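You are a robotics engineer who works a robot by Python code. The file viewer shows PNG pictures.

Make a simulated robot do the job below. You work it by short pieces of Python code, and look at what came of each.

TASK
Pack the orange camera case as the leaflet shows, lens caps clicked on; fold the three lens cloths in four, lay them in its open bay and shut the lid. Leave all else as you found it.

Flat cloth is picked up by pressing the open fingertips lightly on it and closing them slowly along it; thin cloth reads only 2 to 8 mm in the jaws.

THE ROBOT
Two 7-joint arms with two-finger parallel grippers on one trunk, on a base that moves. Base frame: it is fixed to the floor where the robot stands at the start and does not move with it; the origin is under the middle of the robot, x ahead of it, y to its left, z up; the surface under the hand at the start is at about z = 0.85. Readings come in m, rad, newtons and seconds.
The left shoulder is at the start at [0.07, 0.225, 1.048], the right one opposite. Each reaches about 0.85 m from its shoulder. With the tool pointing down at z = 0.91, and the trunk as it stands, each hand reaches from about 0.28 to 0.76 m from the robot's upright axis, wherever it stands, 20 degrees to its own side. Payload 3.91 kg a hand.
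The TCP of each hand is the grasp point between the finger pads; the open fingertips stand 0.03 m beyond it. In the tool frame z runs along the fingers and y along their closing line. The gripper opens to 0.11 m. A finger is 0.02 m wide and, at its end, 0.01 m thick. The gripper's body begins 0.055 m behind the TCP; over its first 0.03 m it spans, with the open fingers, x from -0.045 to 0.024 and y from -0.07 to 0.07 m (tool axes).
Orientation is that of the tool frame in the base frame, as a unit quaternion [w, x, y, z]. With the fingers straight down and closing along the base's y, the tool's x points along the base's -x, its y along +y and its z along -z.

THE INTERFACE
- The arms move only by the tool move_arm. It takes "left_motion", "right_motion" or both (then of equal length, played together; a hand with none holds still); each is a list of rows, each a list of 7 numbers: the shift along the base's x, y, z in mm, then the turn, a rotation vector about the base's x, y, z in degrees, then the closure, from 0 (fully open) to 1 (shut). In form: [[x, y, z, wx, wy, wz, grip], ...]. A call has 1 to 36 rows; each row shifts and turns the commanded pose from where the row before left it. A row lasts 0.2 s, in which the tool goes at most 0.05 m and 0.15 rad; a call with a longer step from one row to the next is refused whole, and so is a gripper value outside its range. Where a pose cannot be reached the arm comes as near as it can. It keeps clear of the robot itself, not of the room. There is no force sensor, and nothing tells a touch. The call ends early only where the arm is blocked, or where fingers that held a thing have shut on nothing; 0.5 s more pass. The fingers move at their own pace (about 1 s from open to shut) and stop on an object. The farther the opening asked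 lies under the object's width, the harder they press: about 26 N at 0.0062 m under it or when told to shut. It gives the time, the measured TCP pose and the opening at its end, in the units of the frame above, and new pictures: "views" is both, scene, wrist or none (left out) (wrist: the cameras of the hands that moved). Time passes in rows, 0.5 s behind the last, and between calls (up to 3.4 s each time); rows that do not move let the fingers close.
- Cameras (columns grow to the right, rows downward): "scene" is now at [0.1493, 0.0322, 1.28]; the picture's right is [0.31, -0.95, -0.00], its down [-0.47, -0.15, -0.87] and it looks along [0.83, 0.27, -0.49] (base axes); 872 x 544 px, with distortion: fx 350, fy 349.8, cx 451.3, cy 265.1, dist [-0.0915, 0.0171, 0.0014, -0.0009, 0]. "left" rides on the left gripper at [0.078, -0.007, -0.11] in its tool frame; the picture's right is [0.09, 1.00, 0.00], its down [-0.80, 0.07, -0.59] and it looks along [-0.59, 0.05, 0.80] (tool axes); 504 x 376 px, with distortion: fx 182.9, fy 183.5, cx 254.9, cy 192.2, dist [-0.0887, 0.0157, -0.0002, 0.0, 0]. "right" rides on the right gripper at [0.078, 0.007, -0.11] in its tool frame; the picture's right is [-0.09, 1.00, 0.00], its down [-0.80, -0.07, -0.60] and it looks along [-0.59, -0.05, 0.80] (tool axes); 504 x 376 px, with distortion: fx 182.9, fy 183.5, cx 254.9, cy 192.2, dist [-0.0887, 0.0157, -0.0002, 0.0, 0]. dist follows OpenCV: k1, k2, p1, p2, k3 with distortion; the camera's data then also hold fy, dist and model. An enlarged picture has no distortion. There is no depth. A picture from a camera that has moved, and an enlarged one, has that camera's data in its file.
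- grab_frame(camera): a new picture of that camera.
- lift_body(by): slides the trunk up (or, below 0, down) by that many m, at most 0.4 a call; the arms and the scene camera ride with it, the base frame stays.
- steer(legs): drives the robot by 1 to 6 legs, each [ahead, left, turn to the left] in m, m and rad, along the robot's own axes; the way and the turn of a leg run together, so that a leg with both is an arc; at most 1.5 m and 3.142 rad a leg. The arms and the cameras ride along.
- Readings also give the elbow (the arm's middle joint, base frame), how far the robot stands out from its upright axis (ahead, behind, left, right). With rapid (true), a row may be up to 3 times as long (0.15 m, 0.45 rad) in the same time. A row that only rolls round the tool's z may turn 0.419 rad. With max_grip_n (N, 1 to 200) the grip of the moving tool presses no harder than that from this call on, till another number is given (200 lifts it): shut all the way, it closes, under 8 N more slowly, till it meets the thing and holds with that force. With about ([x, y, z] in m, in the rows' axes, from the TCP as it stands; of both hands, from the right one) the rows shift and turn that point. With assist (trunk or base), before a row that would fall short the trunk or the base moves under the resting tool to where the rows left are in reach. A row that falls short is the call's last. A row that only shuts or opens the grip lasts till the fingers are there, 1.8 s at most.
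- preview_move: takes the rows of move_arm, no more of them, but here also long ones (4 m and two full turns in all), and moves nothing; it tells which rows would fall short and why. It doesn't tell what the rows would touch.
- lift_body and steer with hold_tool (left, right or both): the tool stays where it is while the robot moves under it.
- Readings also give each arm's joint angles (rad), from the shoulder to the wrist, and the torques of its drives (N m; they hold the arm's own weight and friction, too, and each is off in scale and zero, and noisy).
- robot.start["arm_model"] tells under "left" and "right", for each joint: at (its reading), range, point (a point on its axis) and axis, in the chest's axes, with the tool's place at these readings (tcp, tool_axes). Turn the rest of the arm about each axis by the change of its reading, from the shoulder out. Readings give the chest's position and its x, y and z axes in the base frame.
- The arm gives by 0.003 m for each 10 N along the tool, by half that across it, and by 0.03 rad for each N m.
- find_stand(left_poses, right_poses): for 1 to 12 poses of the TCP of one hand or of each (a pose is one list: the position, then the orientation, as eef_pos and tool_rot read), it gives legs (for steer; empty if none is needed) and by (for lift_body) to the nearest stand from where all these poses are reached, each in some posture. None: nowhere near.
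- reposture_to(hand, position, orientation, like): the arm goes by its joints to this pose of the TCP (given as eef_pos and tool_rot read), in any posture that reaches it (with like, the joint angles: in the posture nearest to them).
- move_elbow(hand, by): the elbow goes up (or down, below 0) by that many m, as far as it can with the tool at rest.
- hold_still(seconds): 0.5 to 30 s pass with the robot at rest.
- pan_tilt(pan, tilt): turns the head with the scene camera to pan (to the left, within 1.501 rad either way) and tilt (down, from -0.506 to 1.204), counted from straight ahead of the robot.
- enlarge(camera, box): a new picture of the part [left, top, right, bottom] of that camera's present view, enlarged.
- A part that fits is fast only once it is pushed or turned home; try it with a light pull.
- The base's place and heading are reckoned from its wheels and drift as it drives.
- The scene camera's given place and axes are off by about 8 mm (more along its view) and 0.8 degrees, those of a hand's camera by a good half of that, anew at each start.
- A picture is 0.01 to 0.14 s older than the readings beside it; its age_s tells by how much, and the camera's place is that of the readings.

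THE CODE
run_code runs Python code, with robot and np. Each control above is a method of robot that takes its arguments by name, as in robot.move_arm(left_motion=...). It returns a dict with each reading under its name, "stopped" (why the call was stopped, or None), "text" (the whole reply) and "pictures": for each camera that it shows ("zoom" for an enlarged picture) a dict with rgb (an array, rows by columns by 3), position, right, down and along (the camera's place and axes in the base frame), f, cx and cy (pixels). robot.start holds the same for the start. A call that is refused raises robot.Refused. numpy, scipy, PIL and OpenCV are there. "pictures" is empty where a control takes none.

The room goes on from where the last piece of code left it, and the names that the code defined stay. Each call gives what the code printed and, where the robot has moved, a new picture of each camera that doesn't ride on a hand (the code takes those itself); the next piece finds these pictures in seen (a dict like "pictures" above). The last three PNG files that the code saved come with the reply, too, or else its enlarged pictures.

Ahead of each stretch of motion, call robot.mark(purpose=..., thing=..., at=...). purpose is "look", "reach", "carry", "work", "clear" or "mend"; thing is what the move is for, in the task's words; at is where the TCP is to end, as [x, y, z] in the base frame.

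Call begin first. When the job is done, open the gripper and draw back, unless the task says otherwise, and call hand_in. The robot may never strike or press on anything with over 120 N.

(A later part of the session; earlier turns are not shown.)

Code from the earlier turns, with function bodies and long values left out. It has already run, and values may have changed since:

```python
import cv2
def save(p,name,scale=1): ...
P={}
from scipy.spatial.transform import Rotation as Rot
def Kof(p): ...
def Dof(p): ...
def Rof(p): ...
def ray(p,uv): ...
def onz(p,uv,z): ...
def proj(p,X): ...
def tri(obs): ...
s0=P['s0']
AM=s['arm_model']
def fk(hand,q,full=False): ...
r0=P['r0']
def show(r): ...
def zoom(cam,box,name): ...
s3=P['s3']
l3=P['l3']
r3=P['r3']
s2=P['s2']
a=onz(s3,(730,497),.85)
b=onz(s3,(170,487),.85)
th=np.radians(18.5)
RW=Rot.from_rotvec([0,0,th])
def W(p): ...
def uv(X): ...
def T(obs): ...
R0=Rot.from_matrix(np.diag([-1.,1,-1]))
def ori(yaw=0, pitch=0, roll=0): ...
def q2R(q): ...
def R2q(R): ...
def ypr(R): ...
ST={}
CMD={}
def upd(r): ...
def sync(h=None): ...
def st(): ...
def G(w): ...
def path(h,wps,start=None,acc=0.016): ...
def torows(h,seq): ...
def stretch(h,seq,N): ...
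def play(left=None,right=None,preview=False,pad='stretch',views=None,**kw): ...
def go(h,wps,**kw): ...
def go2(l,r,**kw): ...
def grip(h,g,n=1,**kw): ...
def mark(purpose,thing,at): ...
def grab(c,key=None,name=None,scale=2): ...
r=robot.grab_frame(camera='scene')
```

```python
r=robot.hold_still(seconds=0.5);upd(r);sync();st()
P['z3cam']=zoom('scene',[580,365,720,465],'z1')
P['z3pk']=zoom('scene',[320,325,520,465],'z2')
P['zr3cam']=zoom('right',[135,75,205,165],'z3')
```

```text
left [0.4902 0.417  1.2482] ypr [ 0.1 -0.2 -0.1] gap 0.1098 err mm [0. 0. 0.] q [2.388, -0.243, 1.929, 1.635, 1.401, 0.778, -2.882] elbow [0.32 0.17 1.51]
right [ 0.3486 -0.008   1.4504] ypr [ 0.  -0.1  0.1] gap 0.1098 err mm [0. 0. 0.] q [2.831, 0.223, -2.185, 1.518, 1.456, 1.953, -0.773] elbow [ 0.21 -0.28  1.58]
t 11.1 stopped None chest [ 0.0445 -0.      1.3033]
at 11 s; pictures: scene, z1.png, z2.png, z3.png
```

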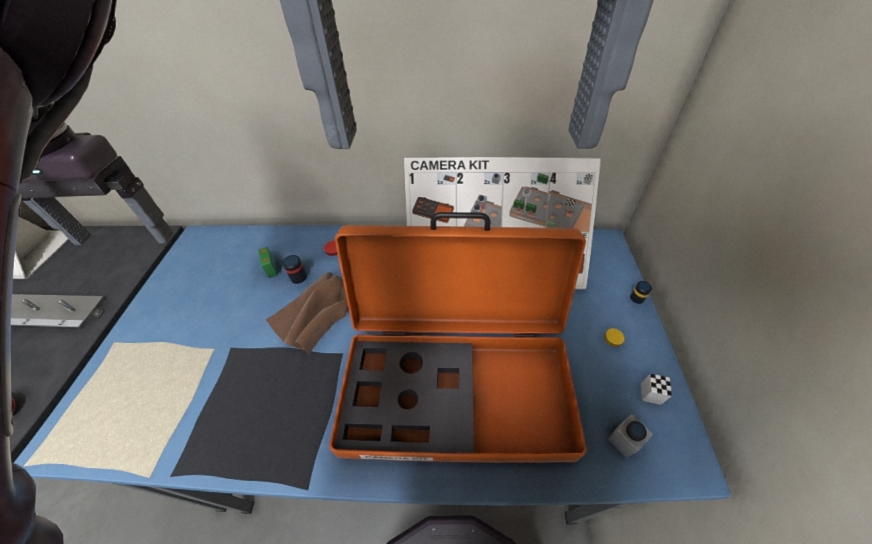

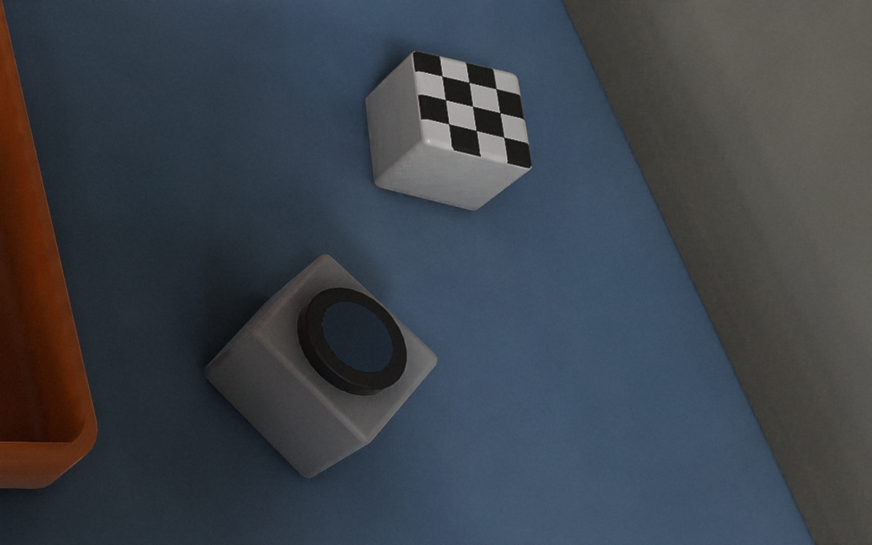

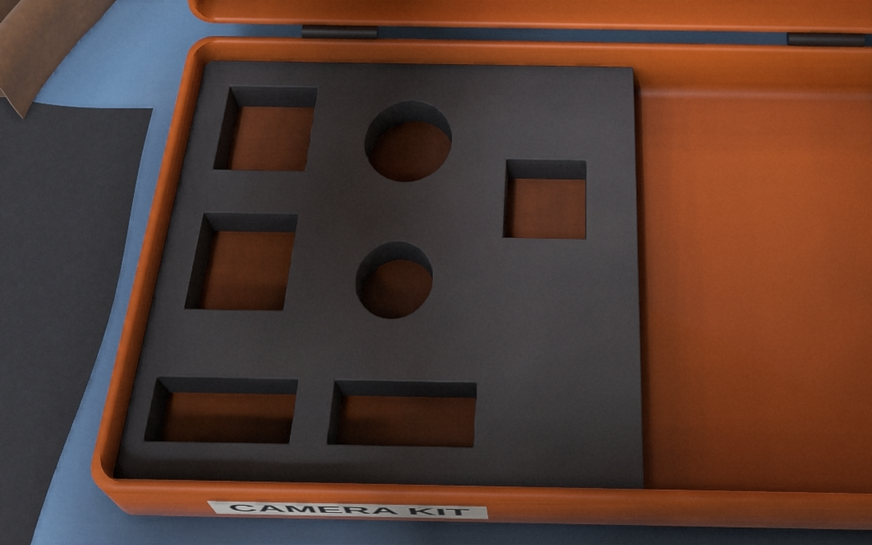

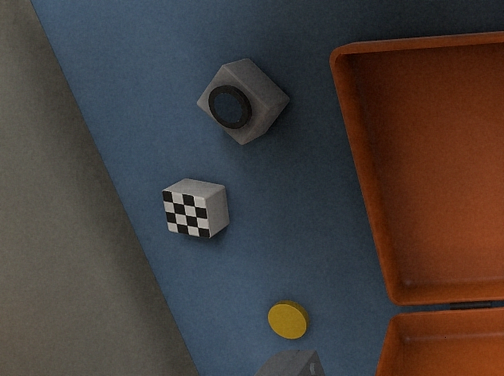

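```python
from scipy.optimize import least_squares
def pz(p,px,z): return uv(onz(p,px,z))
def pj(p,X): return proj(p,W(X))
def boxpt(c,yaw,L,Wd,H,sx,sy,sz,z0=0.85):
    a=np.radians(yaw);x=sx*L/2;y=sy*Wd/2
    return np.array([c[0]+x*np.cos(a)-y*np.sin(a),c[1]+x*np.sin(a)+y*np.cos(a),z0+sz*H])
def fitbox(obs,x0,z0=0.85,fix={}):
    def f(x):
        x=x.copy()
        e=[]
        for k,v in fix.items(): e.append([(x[k]-v)*1e5])
        return np.concatenate([pj(p,boxpt(x[:2],x[2],x[3],x[4],x[5],*c,z0=z0))[0]-px for p,px,c in obs]+e)
    r=least_squares(f,np.array(x0,float),x_scale=[.001,.001,1,.001,.001,.001]);print('fit',r.x,'rms',np.sqrt(np.mean(r.fun**2)).round(2));return r.x
z=P['z3cam']
cam1=fitbox([(z,(327,252),(1,1,1)),(z,(439,361),(-1,1,1)) ,(z,(369,443),(-1,-1,1)),(z,(255,324),(1,-1,1))][:0]+[(z,(327,252),(1,-1,1)),(z,(439,361),(-1,-1,1)),(z,(369,443),(-1,1,1)),(z,(255,324),(1,1,1)),(z,(203,372),(1,1,0)),(z,(307,479),(-1,1,0))],[.34,-.31,45,.04,.04,.05])
cube=fitbox([(z,(414,50),(1,1,1)),(z,(517,73),(1,-1,1)),(z,(533,167),(-1,-1,1)),(z,(421,143),(-1,1,1)),(z,(374,184),(-1,1,0)),(z,(476,210),(-1,-1,0))],[.42,-.38,-10,.035,.035,.04])
z=P['z3pk']
for zz in(0.875,0.88):
  print('z',zz)
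  for n,pts in dict(camB=[(229,87),(318,87),(306,170),(212,170)],camF=[(204,213),(297,214),(283,310),(184,309)],cube=[(506,159),(586,160),(586,239),(502,238)],batL=[(157,377),(298,379),(290,443),(144,441)],batR=[(333,380),(477,383),(474,447),(327,445)]).items():
    Q=np.array([pz(z,p,zz) for p in pts]);print(n,Q.mean(0),'du',((Q[0]-Q[3]+Q[1]-Q[2])/2)[:2],'dv',((Q[0]-Q[1]+Q[3]-Q[2])/2)[:2])
print(T([(z,(586,160)),(P['s2'],(449,132))]),T([(z,(144,441)),(P['s2'],(284,215))]),T([(z,(586,160)),(s0,(450,405))]))
```

```text
fit [ 0.3372 -0.3075 36.5937  0.0431  0.0404  0.052 ] rms 1.55
fit [  0.421   -0.3876 -15.0561   0.0365   0.037    0.0432] rms 1.17
z 0.875
camB [0.486  0.1513 0.875 ] du [ 0.0466 -0.0007] dv [-0.      0.0478]
camF [0.4165 0.1529 0.875 ] du [ 0.0468 -0.0008] dv [0.0005 0.0469]
cube [0.4478 0.0054 0.875 ] du [ 0.0411 -0.0008] dv [0.0005 0.0413]
batL [0.3488 0.1511 0.875 ] du [ 0.027  -0.0002] dv [0.0008 0.0652]
batR [0.3472 0.0692 0.875 ] du [0.0271 0.0001] dv [0.001  0.0659]
z 0.88
camB [0.4835 0.1501 0.88  ] du [ 0.0462 -0.0007] dv [-0.      0.0475]
camF [0.4146 0.1517 0.88  ] du [ 0.0465 -0.0008] dv [0.0005 0.0465]
cube [0.4457 0.0053 0.88  ] du [ 0.0408 -0.0008] dv [0.0005 0.041 ]
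batL [0.3474 0.1499 0.88  ] du [ 0.0268 -0.0002] dv [0.0008 0.0646]
batR [0.3459 0.0686 0.88  ] du [0.0269 0.0001] dv [0.001  0.0654]
(array([ 0.4652, -0.015 ,  0.8813]), [0.0005, 0.0005]) (array([0.3332, 0.1799, 0.8864]), [0.0006, 0.0006]) (array([ 0.4625, -0.0161,  0.8876]), [0.0009, 0.0009])
at 11 s; pictures: none, as the robot has not moved
```

```python
L=path('left',[dict(p=[0.66,0.27,1.17],R=ori(-15),g=G(0.11))])
Rr=path('right',[dict(p=[0.337,-0.3075,1.02],R=ori(36.6),g=G(0.075))])
r=play(left=L,right=Rr,preview=True)
print({k:v for k,v in r.items() if k not in('text','pictures')})
```

```text
rows 14 | right hand would fall short: row 1, 2, 3, 4, 5, 6, 7, 8, 9, 10, 11, 12, 13, 14 (row 1: joint 5, 6 at its end (1 is at the shoulder); short by 0.012 m and 0.017 rad; another posture of the arm reaches the last pose; with assist the robot looks for a place from which the rows are in reach)
{'stopped': None, 'right hand would fall short': 'row 1, 2, 3, 4, 5, 6, 7, 8, 9, 10, 11, 12, 13, 14 (row 1: joint 5, 6 at its end (1 is at the shoulder); short by 0.012 m and 0.017 rad; another posture of the arm reaches the last pose; with assist the robot looks for a place from which the rows are in reach)'}
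at 11 s; pictures: scene
```

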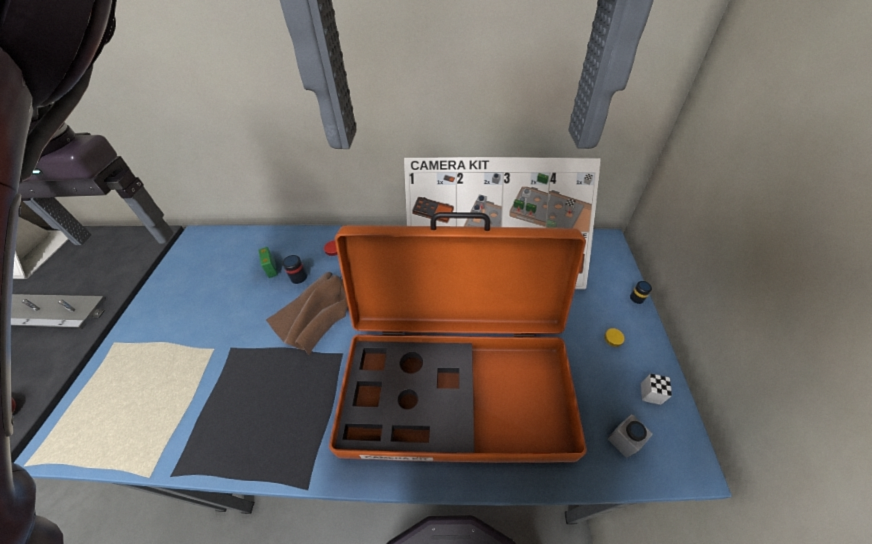

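```python
def chest(c=None):
    if c is None: return np.array(ST['chest position'],float),np.array(ST['chest axes'],float).T
    return W(c),RW.as_matrix()
_AX={h:[np.array(a)/np.linalg.norm(a) for a in AM[h]['axis']] for h in AM};_PT={h:np.array(AM[h]['point']) for h in AM}
def fkj(h,q):
    m=AM[h];R=np.eye(3);t=np.zeros(3);ax=[];pt=[]
    for i in range(7):
        a=_AX[h][i];p=_PT[h][i];ax.append(R@a);pt.append(R@p+t)
        Ri=cv2.Rodrigues(a*(q[i]-m['at'][i]))[0];t=t+R@(p-Ri@p);R=R@Ri
    pos=R@np.array(m['tcp'])+t;ax=np.array(ax);pt=np.array(pt)
    return pos,R@np.array(m['tool_axes']).T,np.vstack([np.cross(ax,pos-pt).T,ax.T]),pt
def ik(h,p,R,q0,c=None,it=80,center=0.0):
    cp,cR=chest(c);pt=cR.T@(W(p)-cp);Rt=cR.T@R.as_matrix();rg=np.array(AM[h]['range']);q=np.array(q0,float);mid=rg.mean(1);hw=(rg[:,1]-rg[:,0])/2
    for k in range(it):
        pos,Rm,J,pts=fkj(h,q);e=np.concatenate([pt-pos,0.3*cv2.Rodrigues(Rt@Rm.T)[0][:,0]]);J=J.copy();J[3:]*=0.3
        if np.linalg.norm(e)<2e-4 and (center==0 or k>it-10): break
        Ji=J.T@np.linalg.inv(J@J.T+1e-4*np.eye(6));dq=Ji@e
        if center and k<it-10: x=(q-mid)/hw;dq+=(np.eye(7)-Ji@J)@(-center*x**5/hw)
        dq*=min(1,0.4/np.abs(dq).max());q=np.clip(q+dq,rg[:,0],rg[:,1])
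    return q,float(np.linalg.norm(e)),float(np.min(np.minimum(q-rg[:,0],rg[:,1]-q))),uv(cp+cR@pts[3])
def sols(h,p,R,c=None,n=30):
    rg=np.array(AM[h]['range']);rs=np.random.RandomState(0);out=[]
    for i in range(n):
        q,e,m,el=ik(h,p,R,rs.uniform(rg[:,0],rg[:,1]),c,it=120,center=1.0)
        if e<2e-3 and not any(np.abs(q-o[0]).max()<0.4 for o in out): out.append((q,m,el))
    for q,m,el in sorted(out,key=lambda o:-o[1]): print('  ',q.round(2),'margin %.2f'%m,'elbow',el.round(2))
    return out
for h,p,R in [('right',[.337,-.31,1.02],ori(36.6)),('right',[.337,-.31,.92],ori(36.6)),('right',[.415,.15,.93],ori(0)),('right',[.65,-.44,.9],ori(0)),('left',[.66,.27,1.17],ori(-15)),('left',[.66,.2,.92],ori(0)),('left',[.485,.15,.93],ori(0)),('left',[.347,.07,.93],ori(90)),('left',[.347,.07,.93],ori(-90))]:
    print(h,p,ypr(R).round());sols(h,p,R,n=16)
```

```text
right [0.337, -0.31, 1.02] [37. -0.  0.]
   [-0.29  2.05  0.02  2.45 -1.03  0.07  1.91] margin 0.06 elbow [ 0.17 -0.49  1.43]
right [0.337, -0.31, 0.92] [37. -0.  0.]
   [-0.86  2.06  0.18  2.28 -0.8  -0.18  1.83] margin 0.23 elbow [ 0.23 -0.49  1.38]
   [ 1.1   1.44 -1.57  2.24 -1.24 -0.33  1.68] margin 0.23 elbow [ 0.17 -0.52  1.28]
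   [-0.46  0.16  0.1   2.29  0.61 -1.9  -1.24] margin 0.11 elbow [-0.   -0.28  1.03]
right [0.415, 0.15, 0.93] [ 0. -0.  0.]
   [ 0.31 -0.27 -0.97  1.46  0.37 -1.88  0.63] margin 0.13 elbow [ 0.21 -0.13  1.04]
   [ 1.72 -0.37 -2.12  1.35 -1.01  0.26 -2.96] margin 0.03 elbow [ 0.38 -0.1   1.33]
right [0.65, -0.44, 0.9] [ 0. -0.  0.]
   [ 0.81  0.37  0.28  0.66 -0.81 -1.51  0.35] margin 0.50 elbow [ 0.33 -0.34  1.13]
   [ 1.43  0.47 -2.25  0.43 -1.08  0.59  1.73] margin 0.32 elbow [ 0.38 -0.35  1.25]
   [ 1.42  0.29  2.31  0.39  1.12  0.57 -2.44] margin 0.25 elbow [ 0.39 -0.33  1.25]
left [0.66, 0.27, 1.17] [-15.  -0.   0.]
   [ 2.14 -0.17  2.41  1.02  1.26  0.85 -2.57] margin 0.16 elbow [0.37 0.19 1.45]
   [ 2.16  0.31 -2.48  1.01 -1.29  0.83  1.87] margin 0.09 elbow [0.36 0.31 1.45]
left [0.66, 0.2, 0.92] [ 0. -0.  0.]
   [ 0.64 -0.02 -0.14  1.08  0.42 -1.73 -0.3 ] margin 0.27 elbow [0.31 0.22 1.08]
   [ 0.63 -0.03  0.02  1.1  -0.23 -1.73  0.22] margin 0.27 elbow [0.3  0.22 1.07]
   [ 1.5   0.29 -1.97  0.8  -1.21  0.24  2.14] margin 0.25 elbow [0.4  0.29 1.27]
   [ 1.55 -0.37  2.1   0.84  1.14  0.33 -2.13] margin 0.04 elbow [0.4  0.13 1.29]
left [0.485, 0.15, 0.93] [ 0. -0.  0.]
   [ 0.1   0.1  -0.33  1.88  0.34 -1.96  0.01] margin 0.05 elbow [0.16 0.25 1.01]
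left [0.347, 0.07, 0.93] [90. -0.  0.]
   [ 1.68  0.38 -2.1   2.15 -1.1  -0.17 -1.44] margin 0.36 elbow [0.39 0.32 1.33]
   [-0.08  0.31 -0.77  2.2   0.44 -1.96  1.96] margin 0.05 elbow [0.1  0.3  1.01]
left [0.347, 0.07, 0.93] [-90.  -0.   0.]
   [ 1.67  0.38 -2.09  2.15 -1.11 -0.18  1.7 ] margin 0.36 elbow [0.39 0.32 1.32]
   [-0.14  0.26 -0.69  2.21  0.29 -1.95 -1.12] margin 0.06 elbow [0.08 0.29 1.01]
at 11 s; pictures: none, as the robot has not moved
```

```python
def pv(h,wps,**k):
    seq=path(h,wps);N=len(seq);kk=int(np.ceil(N/36));idx=list(range(kk-1,N,kk))
    if idx[-1]!=N-1: idx=idx[:35]+[N-1]
    r=robot.preview_move(**{h+'_motion':torows(h,[seq[i] for i in idx])},**k);print(h,N,'rows |',r['text'][:420])
end=dict(p=[0.337,-0.3075,1.0],R=ori(36.6),g=G(0.075))
for mid in ([0.38,-0.02,1.25],[0.45,-0.05,1.25],[0.36,0.0,1.15],[0.42,-0.0,1.15]):
    print(mid);pv('right',[dict(p=mid,R=ori(0),b=0.12),end])
print('low');sols('right',[.337,-.31,.98],ori(36.6),n=20)
print('high trunk');sols('right',[.337,-.31,1.0],ori(36.6),c=[0.0445,0,1.38],n=20)
```

```text
[0.38, -0.02, 1.25]
right 16 rows | right hand would fall short: row 1, 2, 3, 4, 5, 6, 7, 8, 9, 10, 11, 12, 13, 14, 15, 16 (row 1: joint 5, 6 at its end (1 is at the shoulder); short by 0.012 m and 0.017 rad; another posture of the arm reaches the last pose; with assist the robot looks for a place from which the rows are in reach)
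[0.45, -0.05, 1.25]
right 16 rows | right hand would fall short: row 1, 2, 3, 4, 5, 6, 7, 8, 9, 10, 11, 12, 13, 14, 15, 16 (row 1: joint 5, 6 at its end (1 is at the shoulder); short by 0.012 m and 0.017 rad; another posture of the arm reaches the last pose; with assist the robot looks for a place from which the rows are in reach)
[0.36, 0.0, 1.15]
right 17 rows | right hand would fall short: row 1, 2, 3, 4, 5, 6, 7, 8, 9, 10, 11, 12, 13, 14, 15, 16, 17 (row 1: joint 5, 6 at its end (1 is at the shoulder); short by 0.013 m and 0.017 rad; another posture of the arm reaches the last pose; with assist the robot looks for a place from which the rows are in reach)
[0.42, -0.0, 1.15]
right 18 rows | right hand would fall short: row 1, 2, 3, 4, 5, 6, 7, 8, 9, 10, 11, 12, 13, 14, 15, 16, 17, 18 (row 1: joint 5, 6 at its end (1 is at the shoulder); short by 0.012 m and 0.017 rad; another posture of the arm reaches the last pose; with assist the robot looks for a place from which the rows are in reach)
low
   [-0.52  2.01  0.08  2.39 -0.97 -0.06  1.87] margin 0.12 elbow [ 0.19 -0.5   1.41]
   [ 1.36  1.49 -1.61  2.36 -1.4  -0.19  1.78] margin 0.06 elbow [ 0.15 -0.52  1.29]
high trunk
   [-0.85  2.06  0.18  2.29 -0.81 -0.18  1.83] margin 0.23 elbow [ 0.23 -0.49  1.46]
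   [ 1.11  1.44 -1.57  2.25 -1.25 -0.33  1.69] margin 0.22 elbow [ 0.16 -0.52  1.35]
   [-0.46  0.16  0.1   2.3   0.6  -1.91 -1.23] margin 0.10 elbow [-0.   -0.28  1.11]
at 11 s; pictures: scene
```

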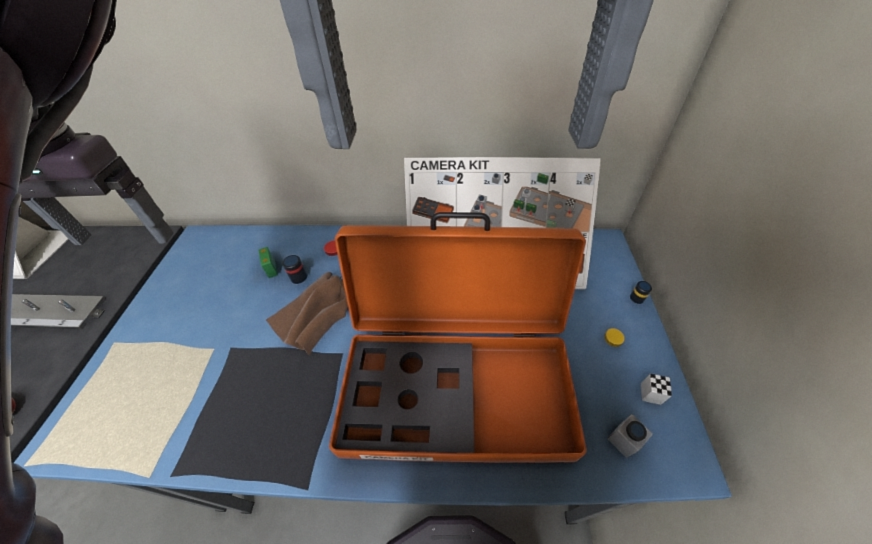

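```python
for p,px in [(r3,(176,20)),(r3,(186,58)),(r0,(172,48)),(r0,(200,100)),(s2,(592,372))]: print(pz(p,px,0.0))
def hor(p,px):
    o,d=ray(p,px);return uv(o),uv(d)
for p,px in [(s0,(688,130)),(s0,(640,262)),(s3,(728,3)),(s3,(628,222))]:
    o,d=hor(p,px);print([ (o+d*(uu-o[0])/d[0]).round(3) for uu in (0.9,0.95,1.0)])
print('table BR',pz(s3,(624,230),.85),'FR',pz(s3,(730,497),.85),'BL',pz(s3,(183,226),.85))
zoom('right',[60,0,240,130],'z1');zoom('scene',[560,400,872,544],'z2')
```

```text
[-0.0318 -0.4959  0.    ]
[ 0.1891 -0.4873  0.    ]
[-0.0546 -0.4842  0.    ]
[ 0.265  -0.4885  0.    ]
[ 0.2564 -0.5031  0.    ]
[array([ 0.9  , -0.524,  1.184]), array([ 0.95 , -0.558,  1.178]), array([ 1.   , -0.592,  1.172])]
[array([ 0.9  , -0.498,  0.863]), array([ 0.95 , -0.53 ,  0.835]), array([ 1.   , -0.562,  0.807])]
[array([ 0.9  , -0.493,  1.39 ]), array([ 0.95 , -0.527,  1.382]), array([ 1.   , -0.561,  1.374])]
[array([ 0.9  , -0.496,  0.863]), array([ 0.95 , -0.531,  0.819]), array([ 1.   , -0.565,  0.774])]
table BR [ 0.881  -0.4828  0.85  ] FR [ 0.2386 -0.4657  0.85  ] BL [0.9018 0.7809 0.85  ]
at 11 s; pictures: z1.png, z2.png
```

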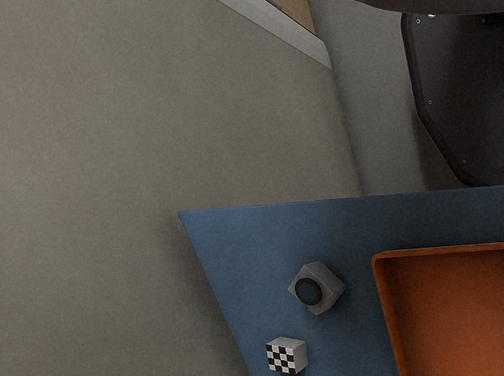

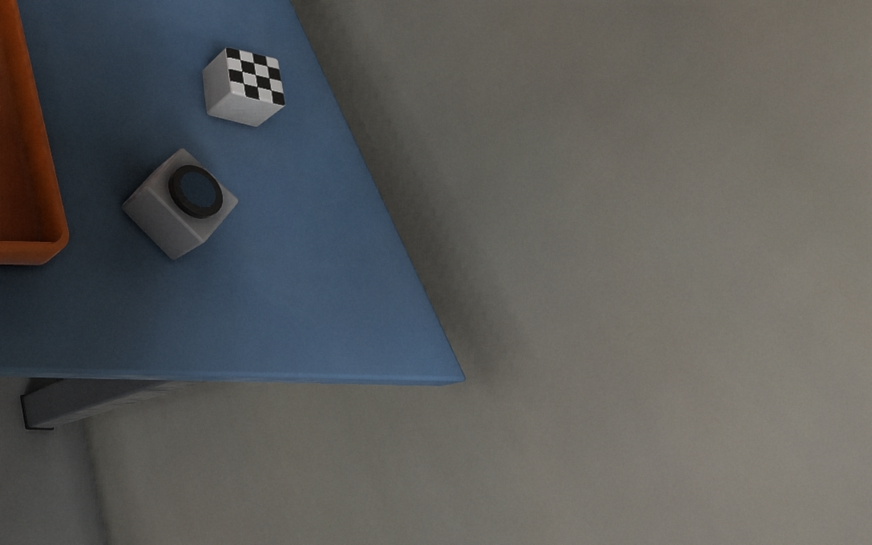

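```python
mark('reach','camera',[0.38,0.14,1.45])
r=robot.steer(legs=[[0.03,0.15,0.0]]);upd(r);sync();st();P['s4']=r['pictures']['scene']
def jpath(h,q1,n=8):
    q0=np.array(ST[h+'_joint angles']);cp,cR=chest()
    for t in np.linspace(0,1,n):
        pos,Rm,J,pts=fkj(h,q0+(q1-q0)*t);print('     ',uv(cp+cR@pos).round(2),'dir',uv(cR@Rm[:,2]).round(2),'elbow',uv(cp+cR@pts[3]).round(2))
for tgt in ([.337,-.3075,1.02],):
    o=sols('right',tgt,ori(36.6),n=24)
    for q,m,el in o: print(q.round(2));jpath('right',q)
```

```text
left [0.5187 0.5697 1.2475] ypr [ 0.3 -0.3 -0.2] gap 0.1098 err mm [0. 0. 0.] q [2.388, -0.243, 1.93, 1.635, 1.401, 0.778, -2.882] elbow [0.35 0.32 1.51]
right [0.3781 0.1446 1.4502] ypr [ 0.1 -0.1  0. ] gap 0.1098 err mm [0. 0. 0.] q [2.831, 0.223, -2.185, 1.518, 1.456, 1.953, -0.773] elbow [ 0.24 -0.13  1.58]
t 13.2 stopped None chest [0.0741 0.1516 1.3033]
   [ 0.41  2.12 -0.87  2.23 -0.97  0.17  1.31] margin 0.28 elbow [ 0.1  -0.34  1.44]
   [ 2.16 -0.01  2.05  2.24  0.85  0.2   1.92] margin 0.27 elbow [ 0.4  -0.09  1.46]
[ 2.16 -0.01  2.05  2.24  0.85  0.2   1.92]
      [0.37 0.14 1.45] dir [ 0.  0. -1.] elbow [ 0.24 -0.12  1.58]
      [0.17 0.21 1.48] dir [-0.27  0.11 -0.96] elbow [ 0.26 -0.11  1.58]
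      [-0.02  0.11  1.52] dir [-0.5  -0.01 -0.86] elbow [ 0.28 -0.1   1.57]
      [-0.1  -0.1   1.54] dir [-0.56 -0.24 -0.79] elbow [ 0.29 -0.1   1.56]
      [-0.05 -0.31  1.49] dir [-0.44 -0.42 -0.79] elbow [ 0.32 -0.11  1.55]
      [ 0.09 -0.45  1.37] dir [-0.24 -0.44 -0.86] elbow [ 0.34 -0.11  1.52]
      [ 0.25 -0.45  1.19] dir [-0.07 -0.29 -0.96] elbow [ 0.37 -0.1   1.5 ]
      [ 0.34 -0.31  1.02] dir [-0.  0. -1.] elbow [ 0.4  -0.09  1.46]
[ 0.41  2.12 -0.87  2.23 -0.97  0.17  1.31]
      [0.37 0.14 1.45] dir [ 0.  0. -1.] elbow [ 0.24 -0.12  1.58]
      [0.36 0.14 1.45] dir [-0.53  0.34 -0.78] elbow [ 0.31 -0.2   1.51]
      [0.4  0.13 1.45] dir [-0.68  0.66 -0.32] elbow [ 0.34 -0.27  1.42]
      [0.48 0.09 1.42] dir [-0.44  0.9   0.05] elbow [ 0.31 -0.32  1.34]
      [0.55 0.02 1.33] dir [0.01 1.   0.08] elbow [ 0.24 -0.36  1.29]
      [ 0.55 -0.07  1.18] dir [ 0.36  0.89 -0.27] elbow [ 0.16 -0.37  1.3 ]
      [ 0.47 -0.18  1.06] dir [ 0.36  0.55 -0.76] elbow [ 0.1  -0.37  1.36]
      [ 0.34 -0.31  1.02] dir [-0.  0. -1.] elbow [ 0.1  -0.34  1.44]
at 13 s; pictures: scene
```

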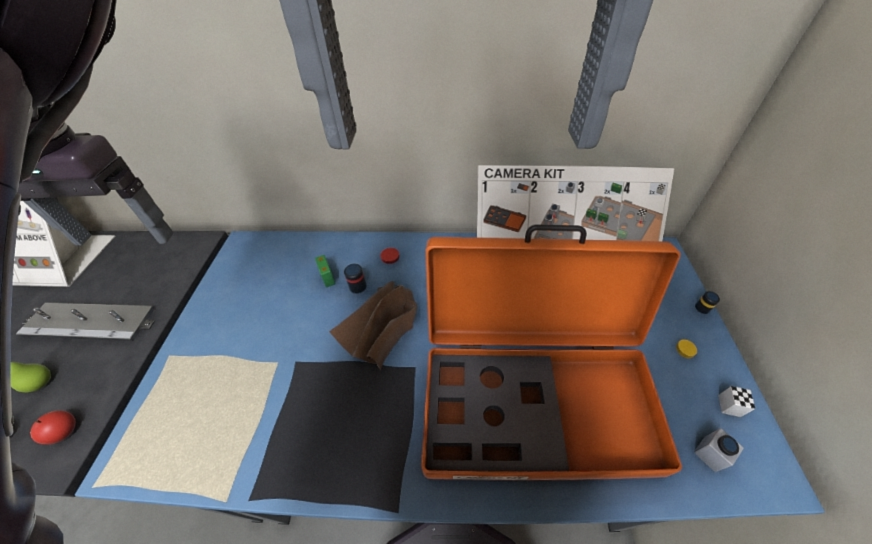

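```python
q0=np.array(ST['right_joint angles']);cp,cR=chest()
res=[]
for tgt in ([.337,-.3075,1.02],[.33,-.25,1.04],[.33,-.2,1.05]):
  for seed in ([0.41,2.12,-0.87,2.23,-0.97,0.17,1.31],[1.1,1.5,-1.57,2.24,-1.24,-0.33,1.68],[1.8,1.3,-2.0,2.24,-1.24,0.3,1.5],[2.3,0.8,-2.5,2.24,-1.0,0.6,1.2],[0.,0.6,0.,2.2,-0.5,-1.9,-.5]):
    q,e,m,el=ik('right',tgt,ori(36.6),seed)
    if e>2e-3: continue
    pts=np.array([uv(cp+cR@fkj('right',q0+(q-q0)*t)[0]) for t in np.linspace(0,1,21)])
    print(tgt,q.round(2),'m %.2f'%m,'umax %.2f vmin %.2f len %.2f'%(pts[:,0].max(),pts[:,1].min(),np.linalg.norm(np.diff(pts,axis=0),axis=1).sum()),el.round(2))
```

```text
[0.337, -0.3075, 1.02] [ 0.41  2.12 -0.87  2.23 -0.97  0.17  1.31] m 0.28 umax 0.56 vmin -0.31 len 0.84 [ 0.1  -0.34  1.44]
[0.337, -0.3075, 1.02] [ 1.23  1.93 -1.39  2.19 -1.39  0.02  1.21] m 0.08 umax 0.58 vmin -0.31 len 0.88 [ 0.06 -0.36  1.34]
[0.337, -0.3075, 1.02] [ 1.44  1.92 -1.55  2.18 -1.47 -0.02  1.19] m 0.00 umax 0.58 vmin -0.31 len 0.88 [ 0.06 -0.36  1.32]
[0.337, -0.3075, 1.02] [ 1.45  1.92 -1.55  2.18 -1.47 -0.02  1.19] m 0.00 umax 0.58 vmin -0.31 len 0.88 [ 0.06 -0.36  1.32]
[0.33, -0.25, 1.04] [ 0.45  2.12 -0.75  2.41 -1.05  0.16  1.5 ] m 0.10 umax 0.52 vmin -0.25 len 0.77 [ 0.09 -0.34  1.44]
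[0.33, -0.25, 1.04] [ 1.25  1.9  -1.31  2.38 -1.47  0.04  1.43] m 0.00 umax 0.53 vmin -0.25 len 0.78 [ 0.07 -0.36  1.33]
[0.33, -0.25, 1.04] [ 1.25  1.9  -1.31  2.38 -1.47  0.04  1.43] m 0.00 umax 0.53 vmin -0.25 len 0.78 [ 0.07 -0.36  1.33]
[0.33, -0.25, 1.04] [ 1.25  1.9  -1.31  2.38 -1.47  0.04  1.43] m 0.00 umax 0.53 vmin -0.25 len 0.78 [ 0.07 -0.36  1.33]
[0.33, -0.2, 1.05] [ 1.01  1.81 -1.02  2.5  -1.47  0.08  1.67] m 0.00 umax 0.48 vmin -0.20 len 0.72 [ 0.1  -0.37  1.34]
at 13 s; pictures: none, as the robot has not moved
```

```python
def gpts(gap=0.11):
    pts=[]
    for sy in(-1,1):
        for zz in np.linspace(-0.055,0.03,6):
            t=0.01 if zz>0.008 else 0.016
            for x in(-.01,.01):
                for y in (gap/2,gap/2+t): pts.append([x,sy*y,zz])
    for x in(-.045,-.01,.024):
        for y in np.linspace(-.07,.07,7):
            for zz in(-.055,-.085): pts.append([x,y,zz])
    for x in(-.045,0,.04):
        for y in np.linspace(-.075,.075,7):
            for zz in(-.11,-.135): pts.append([x,y,zz])
    for y in(-.03,.03):
        for x,zz in((.1,-.12),(.07,-.095),(.08,-.14)): pts.append([x,y,zz])
    for a in np.linspace(0,6.28,9)[:-1]:
        for zz in(-.16,-.2,-.24): pts.append([.05*np.cos(a),.05*np.sin(a),zz])
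    return np.array(pts)
lidpts=np.array([[0.525+(0.585-0.525)*t+d*0.033,v,0.895+(1.105-0.895)*t-d*0.009] for t in np.linspace(0,1,22) for d in(0,.5,1) for v in np.linspace(-.225,.195,43)]+[[0.61,v,1.135] for v in np.linspace(-.065,.04,12)])
from scipy.spatial import cKDTree
lidT=cKDTree(lidpts)
for tgt,R in (([.337,-.3075,1.02],ori(36.6)),([.32,-.29,1.04],ori(36.6)),([.30,-.29,1.04],ori(36.6)),([.28,-.3,1.04],ori(36.6))):
    q,e,m,el=ik('right',tgt,R,[0.41,2.12,-0.87,2.23,-0.97,0.17,1.31],center=1.0)
    d=[]
    for t in np.linspace(0,1,41):
        pos,Rm,_,_=fkj('right',q0+(q-q0)*t);X=uv((cp+cR@pos)+(cR@Rm@gpts().T).T);d.append(lidT.query(X)[0].min())
    print(tgt,q.round(2),e,m,'clear',min(d))
```

```text
[0.337, -0.3075, 1.02] [ 0.41  2.12 -0.87  2.23 -0.97  0.17  1.31] 3.988345952362923e-07 0.2817767992246498 clear 0.003440486875357545
[0.32, -0.29, 1.04] [ 0.54  2.18 -0.9   2.33 -1.02  0.19  1.34] 5.924380364419673e-07 0.17864260671327115 clear 0.01816150995869295
[0.3, -0.29, 1.04] [ 0.64  2.22 -1.01  2.38 -1.03  0.17  1.3 ] 6.827313794262802e-07 0.13572619861772894 clear 0.027635459395522748
[0.28, -0.3, 1.04] [ 0.73  2.27 -1.12  2.39 -1.04  0.17  1.22] 7.445076774873267e-07 0.12597456580391242 clear 0.03345394714937339
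at 13 s; pictures: none, as the robot has not moved
```

```python
def jointseq(h,qa,qb,line,N,g):
    rg=np.array(AM[h]['range']);cp,cR=chest();out=[];qs=[]
    for k in range(1,N+1):
        t=k/N;tw=t;q=qa+(qb-qa)*tw
        if k<N:
            pt=cR.T@(W(line(t))-cp)
            for i in range(30):
                pos,Rm,J,_=fkj(h,q);Jp=J[:3]*np.array([1,1,1,1,0,0,0]);q=q+Jp.T@np.linalg.solve(Jp@Jp.T+1e-3*np.eye(3),pt-pos);q=np.clip(q,rg[:,0]+.1,rg[:,1]-.1)
        pos,Rm,J,pts=fkj(h,q);out.append((W(line(t)),Rot.from_matrix(cR@Rm),g));qs.append(q)
    return out,qs
qb=ik('right',[.337,-.3075,1.02],ori(36.6),[0.41,2.12,-0.87,2.23,-0.97,0.17,1.31])[0]
pa=uv(CMD['right'][0]);pb=np.array([.337,-.3075,1.02])
line=lambda t:(1-t)**2*pa+2*t*(1-t)*np.array([.46,0.0,1.28])+t*t*pb
seq,qs=jointseq('right',q0,qb,line,30,0.2)
for (p,R,g),q in list(zip(seq,qs))[::3]: print(uv(p).round(2),uv(R.apply([0,0,1])).round(2),q.round(2))
rows=np.array(torows('right',seq));print(np.linalg.norm(rows[:,:3],axis=1).max(),np.linalg.norm(rows[:,3:6],axis=1).round(1))
print(robot.preview_move(right_motion=rows.tolist())['text'])
print(robot.preview_move(right_motion=[[0,0,0,0,0,0,0]])['text'])
```

```text
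[0.38 0.13 1.44] [-0.17  0.09 -0.98] [ 2.73  0.3  -2.18  1.54  1.37  1.89 -0.7 ]
[0.4 0.1 1.4] [-0.59  0.37 -0.72] [ 2.43  0.59 -2.14  1.67  1.13  1.72 -0.5 ]
[0.41 0.07 1.37] [-0.72  0.64 -0.28] [ 2.13  0.92 -2.07  1.85  0.89  1.54 -0.29]
[0.41 0.03 1.33] [-0.54  0.84  0.1 ] [ 1.82  1.27 -1.97  2.04  0.65  1.36 -0.08]
[ 0.41 -0.01  1.29] [-0.17  0.96  0.22] [ 1.55  1.64 -1.83  2.22  0.41  1.18  0.13]
[ 0.41 -0.06  1.24] [0.21 0.98 0.06] [ 1.32  1.99 -1.67  2.37  0.16  1.    0.34]
[ 0.4 -0.1  1.2] [ 0.5   0.82 -0.29] [ 1.16  2.27 -1.47  2.41 -0.08  0.82  0.55]
[ 0.39 -0.16  1.15] [ 0.55  0.56 -0.62] [ 1.01  2.4  -1.28  2.41 -0.32  0.65  0.75]
[ 0.37 -0.21  1.1 ] [ 0.4   0.35 -0.85] [ 0.82  2.36 -1.1   2.41 -0.56  0.47  0.96]
[ 0.35 -0.27  1.05] [ 0.16  0.14 -0.98] [ 0.59  2.24 -0.96  2.34 -0.81  0.29  1.17]
27.81034565070408 [14.8 13.9 14.3 14.4 14.3 14.2 14.  13.8 13.5 13.1 12.8 12.5 12.2 11.9 11.6 11.4 11.1 11.8 11.4 10.7  9.9  9.2  8.7  8.3  8.   7.8  8.   8.1  7.9
  7.9]
every row is in reach
every row is in reach
at 13 s; pictures: scene
```

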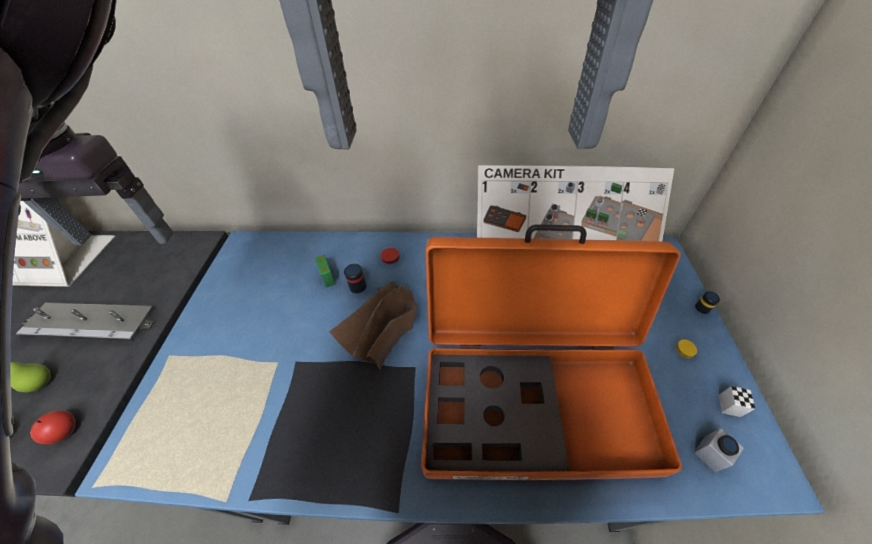

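```python
end=dict(p=[0.337,-0.3075,1.02],R=ori(36.6),g=G(0.075))
for roll in (15,30,45,60):
  for pit in (0,20):
    R=ori(10,pit,roll);print(roll,pit,uv(R.apply([0,0,1])).round(2))
    pv('right',[dict(p=[0.42,0.08,1.36],R=R,b=0.1),dict(p=[0.42,-0.08,1.2],R=R,b=0.1),end])
```

```text
15 0 [-0.04  0.25 -0.97]
right 17 rows | right hand would fall short: row 1, 2, 3, 4, 5, 6, 7, 8, 9, 10, 11, 12, 13, 14, 15, 16, 17 (row 1: joint 5, 6 at its end (1 is at the shoulder); short by 0.013 m and 0.035 rad; another posture of the arm reaches the last pose; with assist the robot looks for a place from which the rows are in reach)
15 20 [ 0.28  0.31 -0.91]
right 18 rows | right hand would fall short: row 1, 2, 3, 4, 5, 6, 7, 8, 9, 10, 11, 12, 13, 14, 15, 16, 17 (row 1: joint 5, 6 at its end (1 is at the shoulder); short by 0.01 m and 0.035 rad; another posture of the arm reaches the last pose; with assist the robot looks for a place from which the rows are in reach)
30 0 [-0.09  0.49 -0.87]
right 19 rows | right hand would fall short: row 1, 2, 3, 4, 5, 6, 7, 8, 9, 10, 11, 12, 13, 14, 15, 16, 17, 18, 19 (row 1: joint 5, 6 at its end (1 is at the shoulder); short by 0.007 m and 0.035 rad; another posture of the arm reaches the last pose; with assist the robot looks for a place from which the rows are in reach)
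30 20 [ 0.2   0.54 -0.81]
right 20 rows | right hand would fall short: row 1, 2, 3, 4, 5, 6, 7, 8, 9, 10, 11, 12, 13, 14, 15, 16, 17, 18, 19 (row 1: joint 5, 6 at its end (1 is at the shoulder); short by 0.007 m and 0.035 rad; another posture of the arm reaches the last pose; with assist the robot looks for a place from which the rows are in reach)
45 0 [-0.12  0.7  -0.71]
right 21 rows | right hand would fall short: row 1, 2, 3, 4, 5, 6, 7, 8, 9, 10, 11, 12, 13, 14, 15, 16, 17, 18, 19, 20, 21 (row 1: joint 5, 6 at its end (1 is at the shoulder); short by 0.005 m and 0.035 rad; another posture of the arm reaches the last pose; with assist the robot looks for a place from which the rows are in reach)
45 20 [ 0.12  0.74 -0.66]
right 22 rows | right hand would fall short: row 1, 2, 3, 4, 5, 6, 7, 8, 9, 10, 11, 12, 13, 14, 15, 16, 17, 18, 19, 20, 21, 22 (row 1: joint 5, 6 at its end (1 is at the shoulder); short by 0.005 m and 0.035 rad; another posture of the arm reaches the last pose; with assist the robot looks for a place from which the rows are in reach)
60 0 [-0.15  0.85 -0.5 ]
right 25 rows | right hand would fall short: row 1, 2, 3, 4, 5, 6, 7, 8, 9, 10, 11, 12, 13, 14, 15, 16, 17, 18, 19, 20, 21, 22, 23, 24 (row 1: joint 5, 6 at its end (1 is at the shoulder); short by 0.004 m and 0.035 rad; another posture of the arm reaches the last pose; with assist the robot looks for a place from which the rows are in reach)
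60 20 [ 0.02  0.88 -0.47]
right 25 rows | right hand would fall short: row 1, 2, 3, 4, 5, 6, 7, 8, 9, 10, 11, 12, 13, 14, 15, 16, 17, 18, 19, 20, 21, 22, 23, 24, 25 (row 1: joint 5, 6 at its end (1 is at the shoulder); short by 0.004 m and 0.035 rad; another posture of the arm reaches the last pose; with assist the robot looks for a place from which the rows are in reach)
at 13 s; pictures: scene
```

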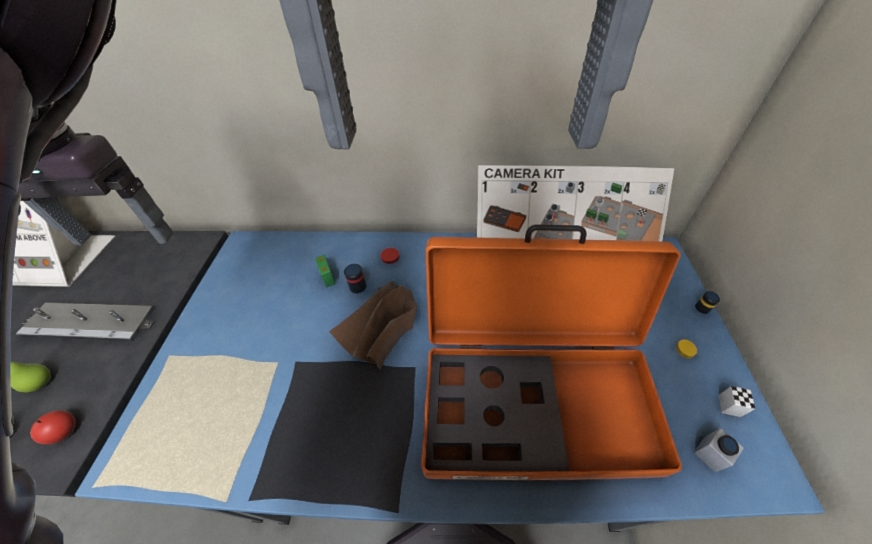

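```python
rg=np.array(AM['right']['range']);cp,cR=chest();N=12
seq,qs=jointseq('right',q0,qb,line,N,0.2)
def resid(x):
    Q=np.vstack([q0,x.reshape(-1,7),qb]);F=[fkj('right',q) for q in Q];e=[]
    for k in range(1,N+1):
        e.append(cv2.Rodrigues(F[k][1]@F[k-1][1].T)[0][:,0]*1.0);e.append((Q[k]-Q[k-1])*0.35);e.append((F[k][0]-F[k-1][0])*6)
        if k<N:
            X=uv(cp+cR@F[k][0]);e.append([max(0,X[0]-0.44)*20,max(0,0.33-X[0])*20]);e.append(np.maximum(0,np.maximum(rg[:,0]+.2-Q[k],Q[k]-rg[:,1]+.2))*3)
    return np.concatenate(e)
rr=least_squares(resid,np.array(qs[:-1]).ravel(),max_nfev=40)
Q=np.vstack([q0,rr.x.reshape(-1,7),qb]);wps=[];tot=0;Rp=CMD['right'][1]
for k,q in enumerate(Q[1:]):
    pos,Rm,J,pts=fkj('right',q);R=Rot.from_matrix(cR@Rm);X=uv(cp+cR@pos);tot+=(R*Rp.inv()).magnitude();Rp=R
    print(X.round(2),uv(R.apply([0,0,1])).round(2),q.round(2),uv(cp+cR@pts[3]).round(2));wps.append(dict(p=X,R=R,g=G(0.11-0.035*(k+1)/N),b=0.03,v=0.046))
wps[-1]=end
print(np.degrees(tot));pv('right',wps)
seq=path('right',wps);print(min(lidT.query(uv(p+R.apply(gpts())))[0].min() for p,R,g in seq))
pv('left',[dict(p=[0.66,0.28,1.17],R=ori(-15))])
```

```text
[0.37 0.11 1.41] [-0.35  0.08 -0.93] [ 2.74  0.39 -2.26  1.68  1.14  1.82 -0.76] [ 0.26 -0.17  1.56]
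[0.37 0.08 1.38] [-0.63  0.2  -0.75] [ 2.52  0.63 -2.19  1.8   0.81  1.81 -0.65] [ 0.3  -0.24  1.5 ]
[0.37 0.04 1.35] [-0.79  0.38 -0.48] [ 2.3   0.9  -2.11  1.91  0.52  1.77 -0.54] [ 0.3  -0.3   1.43]
[0.38 0.01 1.32] [-0.78  0.6  -0.2 ] [ 2.08  1.19 -2.03  2.01  0.24  1.7  -0.43] [ 0.26 -0.35  1.36]
[ 0.38 -0.03  1.29] [-0.59  0.8   0.01] [ 1.85  1.49 -1.89  2.1  -0.03  1.59 -0.34] [ 0.19 -0.37  1.31]
[ 0.38 -0.07  1.25] [-0.3   0.95  0.04] [ 1.6   1.77 -1.73  2.17 -0.24  1.46 -0.23] [ 0.1  -0.37  1.3 ]
[ 0.38 -0.11  1.21] [-0.    1.   -0.09] [ 1.4   2.   -1.59  2.23 -0.37  1.31 -0.08] [ 0.04 -0.36  1.32]
[ 0.37 -0.15  1.18] [ 0.23  0.92 -0.31] [ 1.23  2.18 -1.47  2.27 -0.46  1.13  0.1 ] [-0.   -0.33  1.36]
[ 0.37 -0.19  1.14] [ 0.34  0.75 -0.57] [ 1.07  2.29 -1.36  2.3  -0.54  0.9   0.33] [-0.02 -0.31  1.39]
[ 0.36 -0.23  1.1 ] [ 0.33  0.51 -0.8 ] [ 0.9   2.31 -1.23  2.32 -0.63  0.65  0.61] [-0.   -0.31  1.43]
[ 0.35 -0.27  1.06] [ 0.2   0.24 -0.95] [ 0.69  2.26 -1.07  2.31 -0.76  0.39  0.94] [ 0.04 -0.32  1.45]
[ 0.34 -0.31  1.02] [ 0. -0. -1.] [ 0.41  2.12 -0.87  2.23 -0.97  0.17  1.31] [ 0.1  -0.34  1.44]
335.9822042537536
right 46 rows | every row is in reach
0.12561215407183712
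left 10 rows | left hand would fall short: row 5, 6, 7, 8, 9, 10 (row 5: the arm would meet the robot's body; short by 0.024 m and 0.017 rad; another posture of the arm reaches the last pose; with assist the robot looks for a place from which the rows are in reach)
at 13 s; pictures: scene
```

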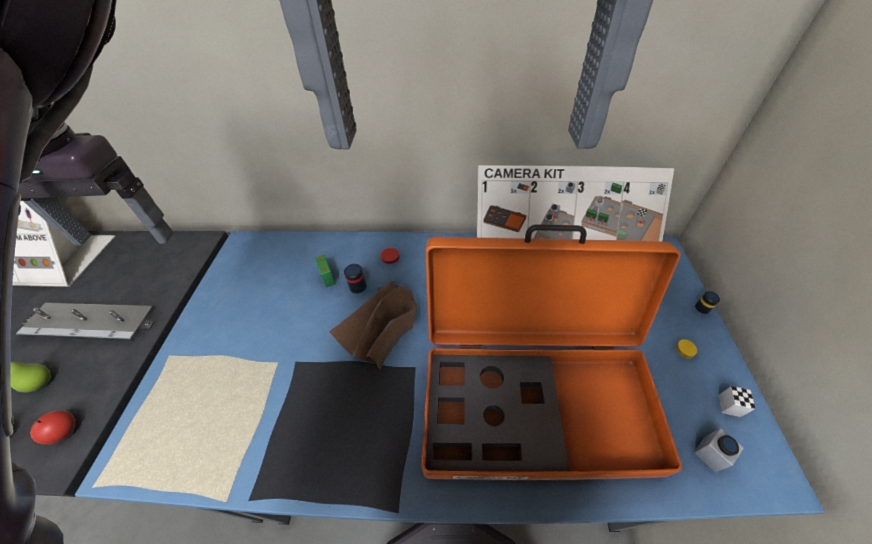

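```python
wpsR=wps
for tgt,R in (([.66,.33,1.06],ori(-35,25)),([.66,.33,1.02],ori(-35,25)),([.66,.33,1.08],ori(-35,35))):
    print(tgt);o=sols('left',tgt,R,n=20)
    q0l=np.array(ST['left_joint angles'])
    for q,m,el in o:
        pts=[];d=[]
        for t in np.linspace(0,1,21):
            pos,Rm,_,_=fkj('left',q0l+(q-q0l)*t);pts.append(uv(cp+cR@pos));X=uv((cp+cR@pos)+(cR@Rm@gpts().T).T);d.append(lidT.query(X)[0].min())
        pts=np.array(pts);print('      ',q.round(2),'min',pts.min(0).round(2),'max',pts.max(0).round(2),'clear %.3f'%min(d))
```

```text
[0.66, 0.33, 1.06]
   [ 1.68  0.83 -1.74  1.63 -1.05 -0.02  1.77] margin 0.41 elbow [0.36 0.58 1.32]
   [ 0.49 -0.08 -0.07  1.7   0.64 -1.87 -1.11] margin 0.14 elbow [0.3  0.35 1.05]
   [-1.04  2.47  0.78  1.69 -0.67  0.18  2.01] margin 0.10 elbow [0.36 0.55 1.41]
       [ 1.68  0.83 -1.74  1.63 -1.05 -0.02  1.77] min [0.03 0.1  1.06] max [0.7  0.86 1.9 ] clear 0.061
       [ 0.49 -0.08 -0.07  1.7   0.64 -1.87 -1.11] min [0.52 0.33 1.06] max [0.74 0.79 1.36] clear 0.074
       [-1.04  2.47  0.78  1.69 -0.67  0.18  2.01] min [-0.13  0.33  1.06] max [0.72 0.86 1.83] clear 0.074
[0.66, 0.33, 1.02]
   [ 1.54  0.82 -1.67  1.6  -1.02 -0.09  1.71] margin 0.44 elbow [0.36 0.58 1.29]
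   [ 0.44 -0.12 -0.04  1.65  0.71 -1.77 -1.22] margin 0.24 elbow [0.28 0.34 1.04]
   [-1.12  2.49  0.75  1.67 -0.59  0.13  2.  ] margin 0.03 elbow [0.37 0.55 1.4 ]
       [ 1.54  0.82 -1.67  1.6  -1.02 -0.09  1.71] min [0.08 0.12 1.02] max [0.72 0.87 1.91] clear 0.047
       [ 0.44 -0.12 -0.04  1.65  0.71 -1.77 -1.22] min [0.52 0.33 1.02] max [0.74 0.78 1.32] clear 0.070
       [-1.12  2.49  0.75  1.67 -0.59  0.13  2.  ] min [-0.12  0.33  1.02] max [0.74 0.86 1.83] clear 0.070
[0.66, 0.33, 1.08]
   [ 1.53  0.96 -1.54  1.75 -0.97 -0.12  1.7 ] margin 0.49 elbow [0.33 0.61 1.3 ]
   [ 0.47 -0.17  0.01  1.78  0.81 -1.81 -1.34] margin 0.20 elbow [0.29 0.33 1.05]
   [-0.96  2.37  0.7   1.81 -0.5   0.08  2.  ] margin 0.19 elbow [0.33 0.58 1.42]
       [ 1.53  0.96 -1.54  1.75 -0.97 -0.12  1.7 ] min [0.04 0.17 1.08] max [0.7  0.87 1.89] clear 0.074
       [ 0.47 -0.17  0.01  1.78  0.81 -1.81 -1.34] min [0.52 0.33 1.08] max [0.72 0.77 1.32] clear 0.074
       [-0.96  2.37  0.7   1.81 -0.5   0.08  2.  ] min [-0.12  0.33  1.07] max [0.71 0.85 1.82] clear 0.074
at 13 s; pictures: none, as the robot has not moved
```

```python
mark('reach','second camera behind the lid',[.66,.33,1.06])
r=robot.reposture_to(hand='left',position=W([.66,.33,1.06]).tolist(),orientation=R2q(ori(-35,25)),like=[0.49,-0.08,-0.07,1.7,0.64,-1.87,-1.11]);upd(r);sync('left');st()
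grab('left','l5','left')
pv('right',wpsR)
```

```text
left [0.6596 0.3302 1.0601] ypr [-35.2  25.    0.1] gap 0.1098 err mm [0. 0. 0.] q [0.476, -0.098, -0.033, 1.723, 0.548, -1.868, -1.054] elbow [0.29 0.34 1.05]
right [0.3778 0.1422 1.4504] ypr [ 0.1 -0.1  0.1] gap 0.1098 err mm [-0.3 -2.4  0.2] q [2.836, 0.223, -2.189, 1.518, 1.452, 1.951, -0.78] elbow [ 0.24 -0.13  1.58]
t 23.1 stopped None chest [0.0739 0.1496 1.303 ]
right 46 rows | every row is in reach
at 23 s; pictures: scene, left.png
```

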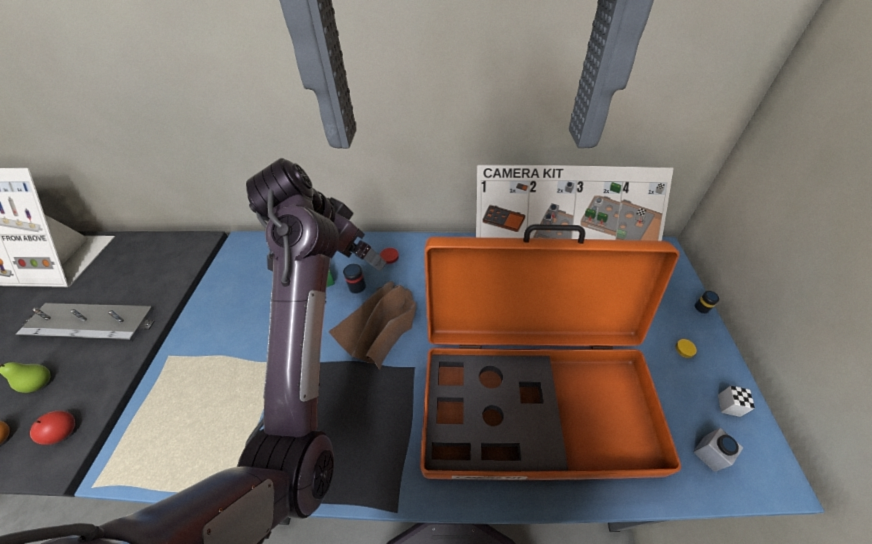

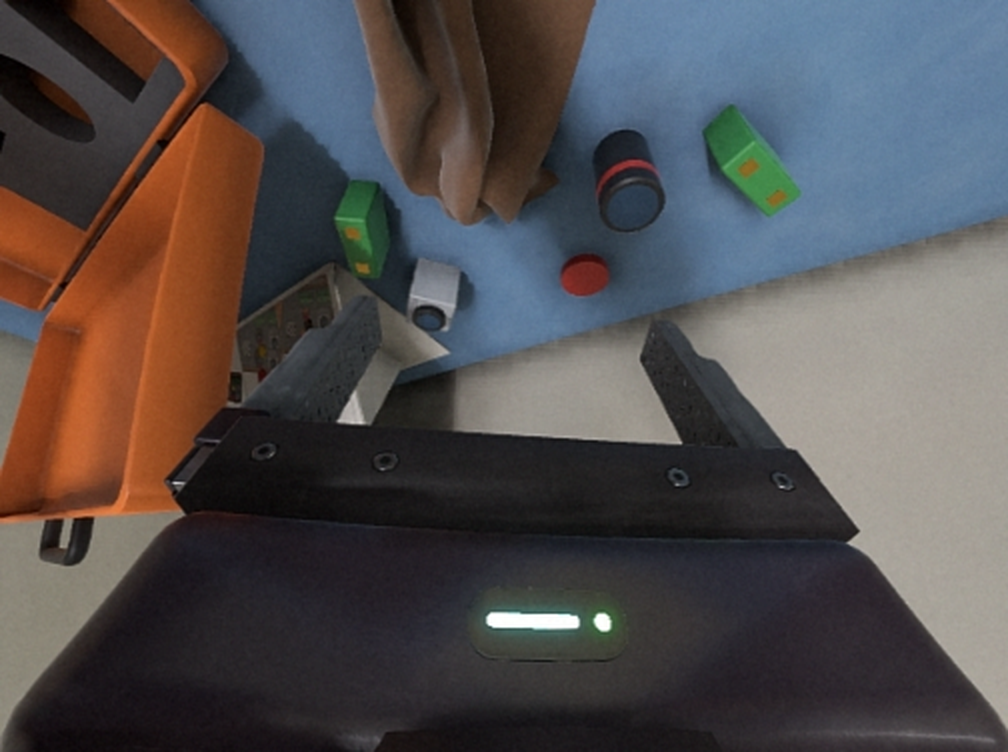

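```python
P['s5']=grab('scene')
P['zl5a']=zoom('left',[105,125,190,215],'z1')
P['zl5b']=zoom('left',[155,80,255,175],'z2')
P['zl5c']=zoom('left',[270,45,410,155],'z3')
```

```text
at 23 s; pictures: z1.png, z2.png, z3.png
```

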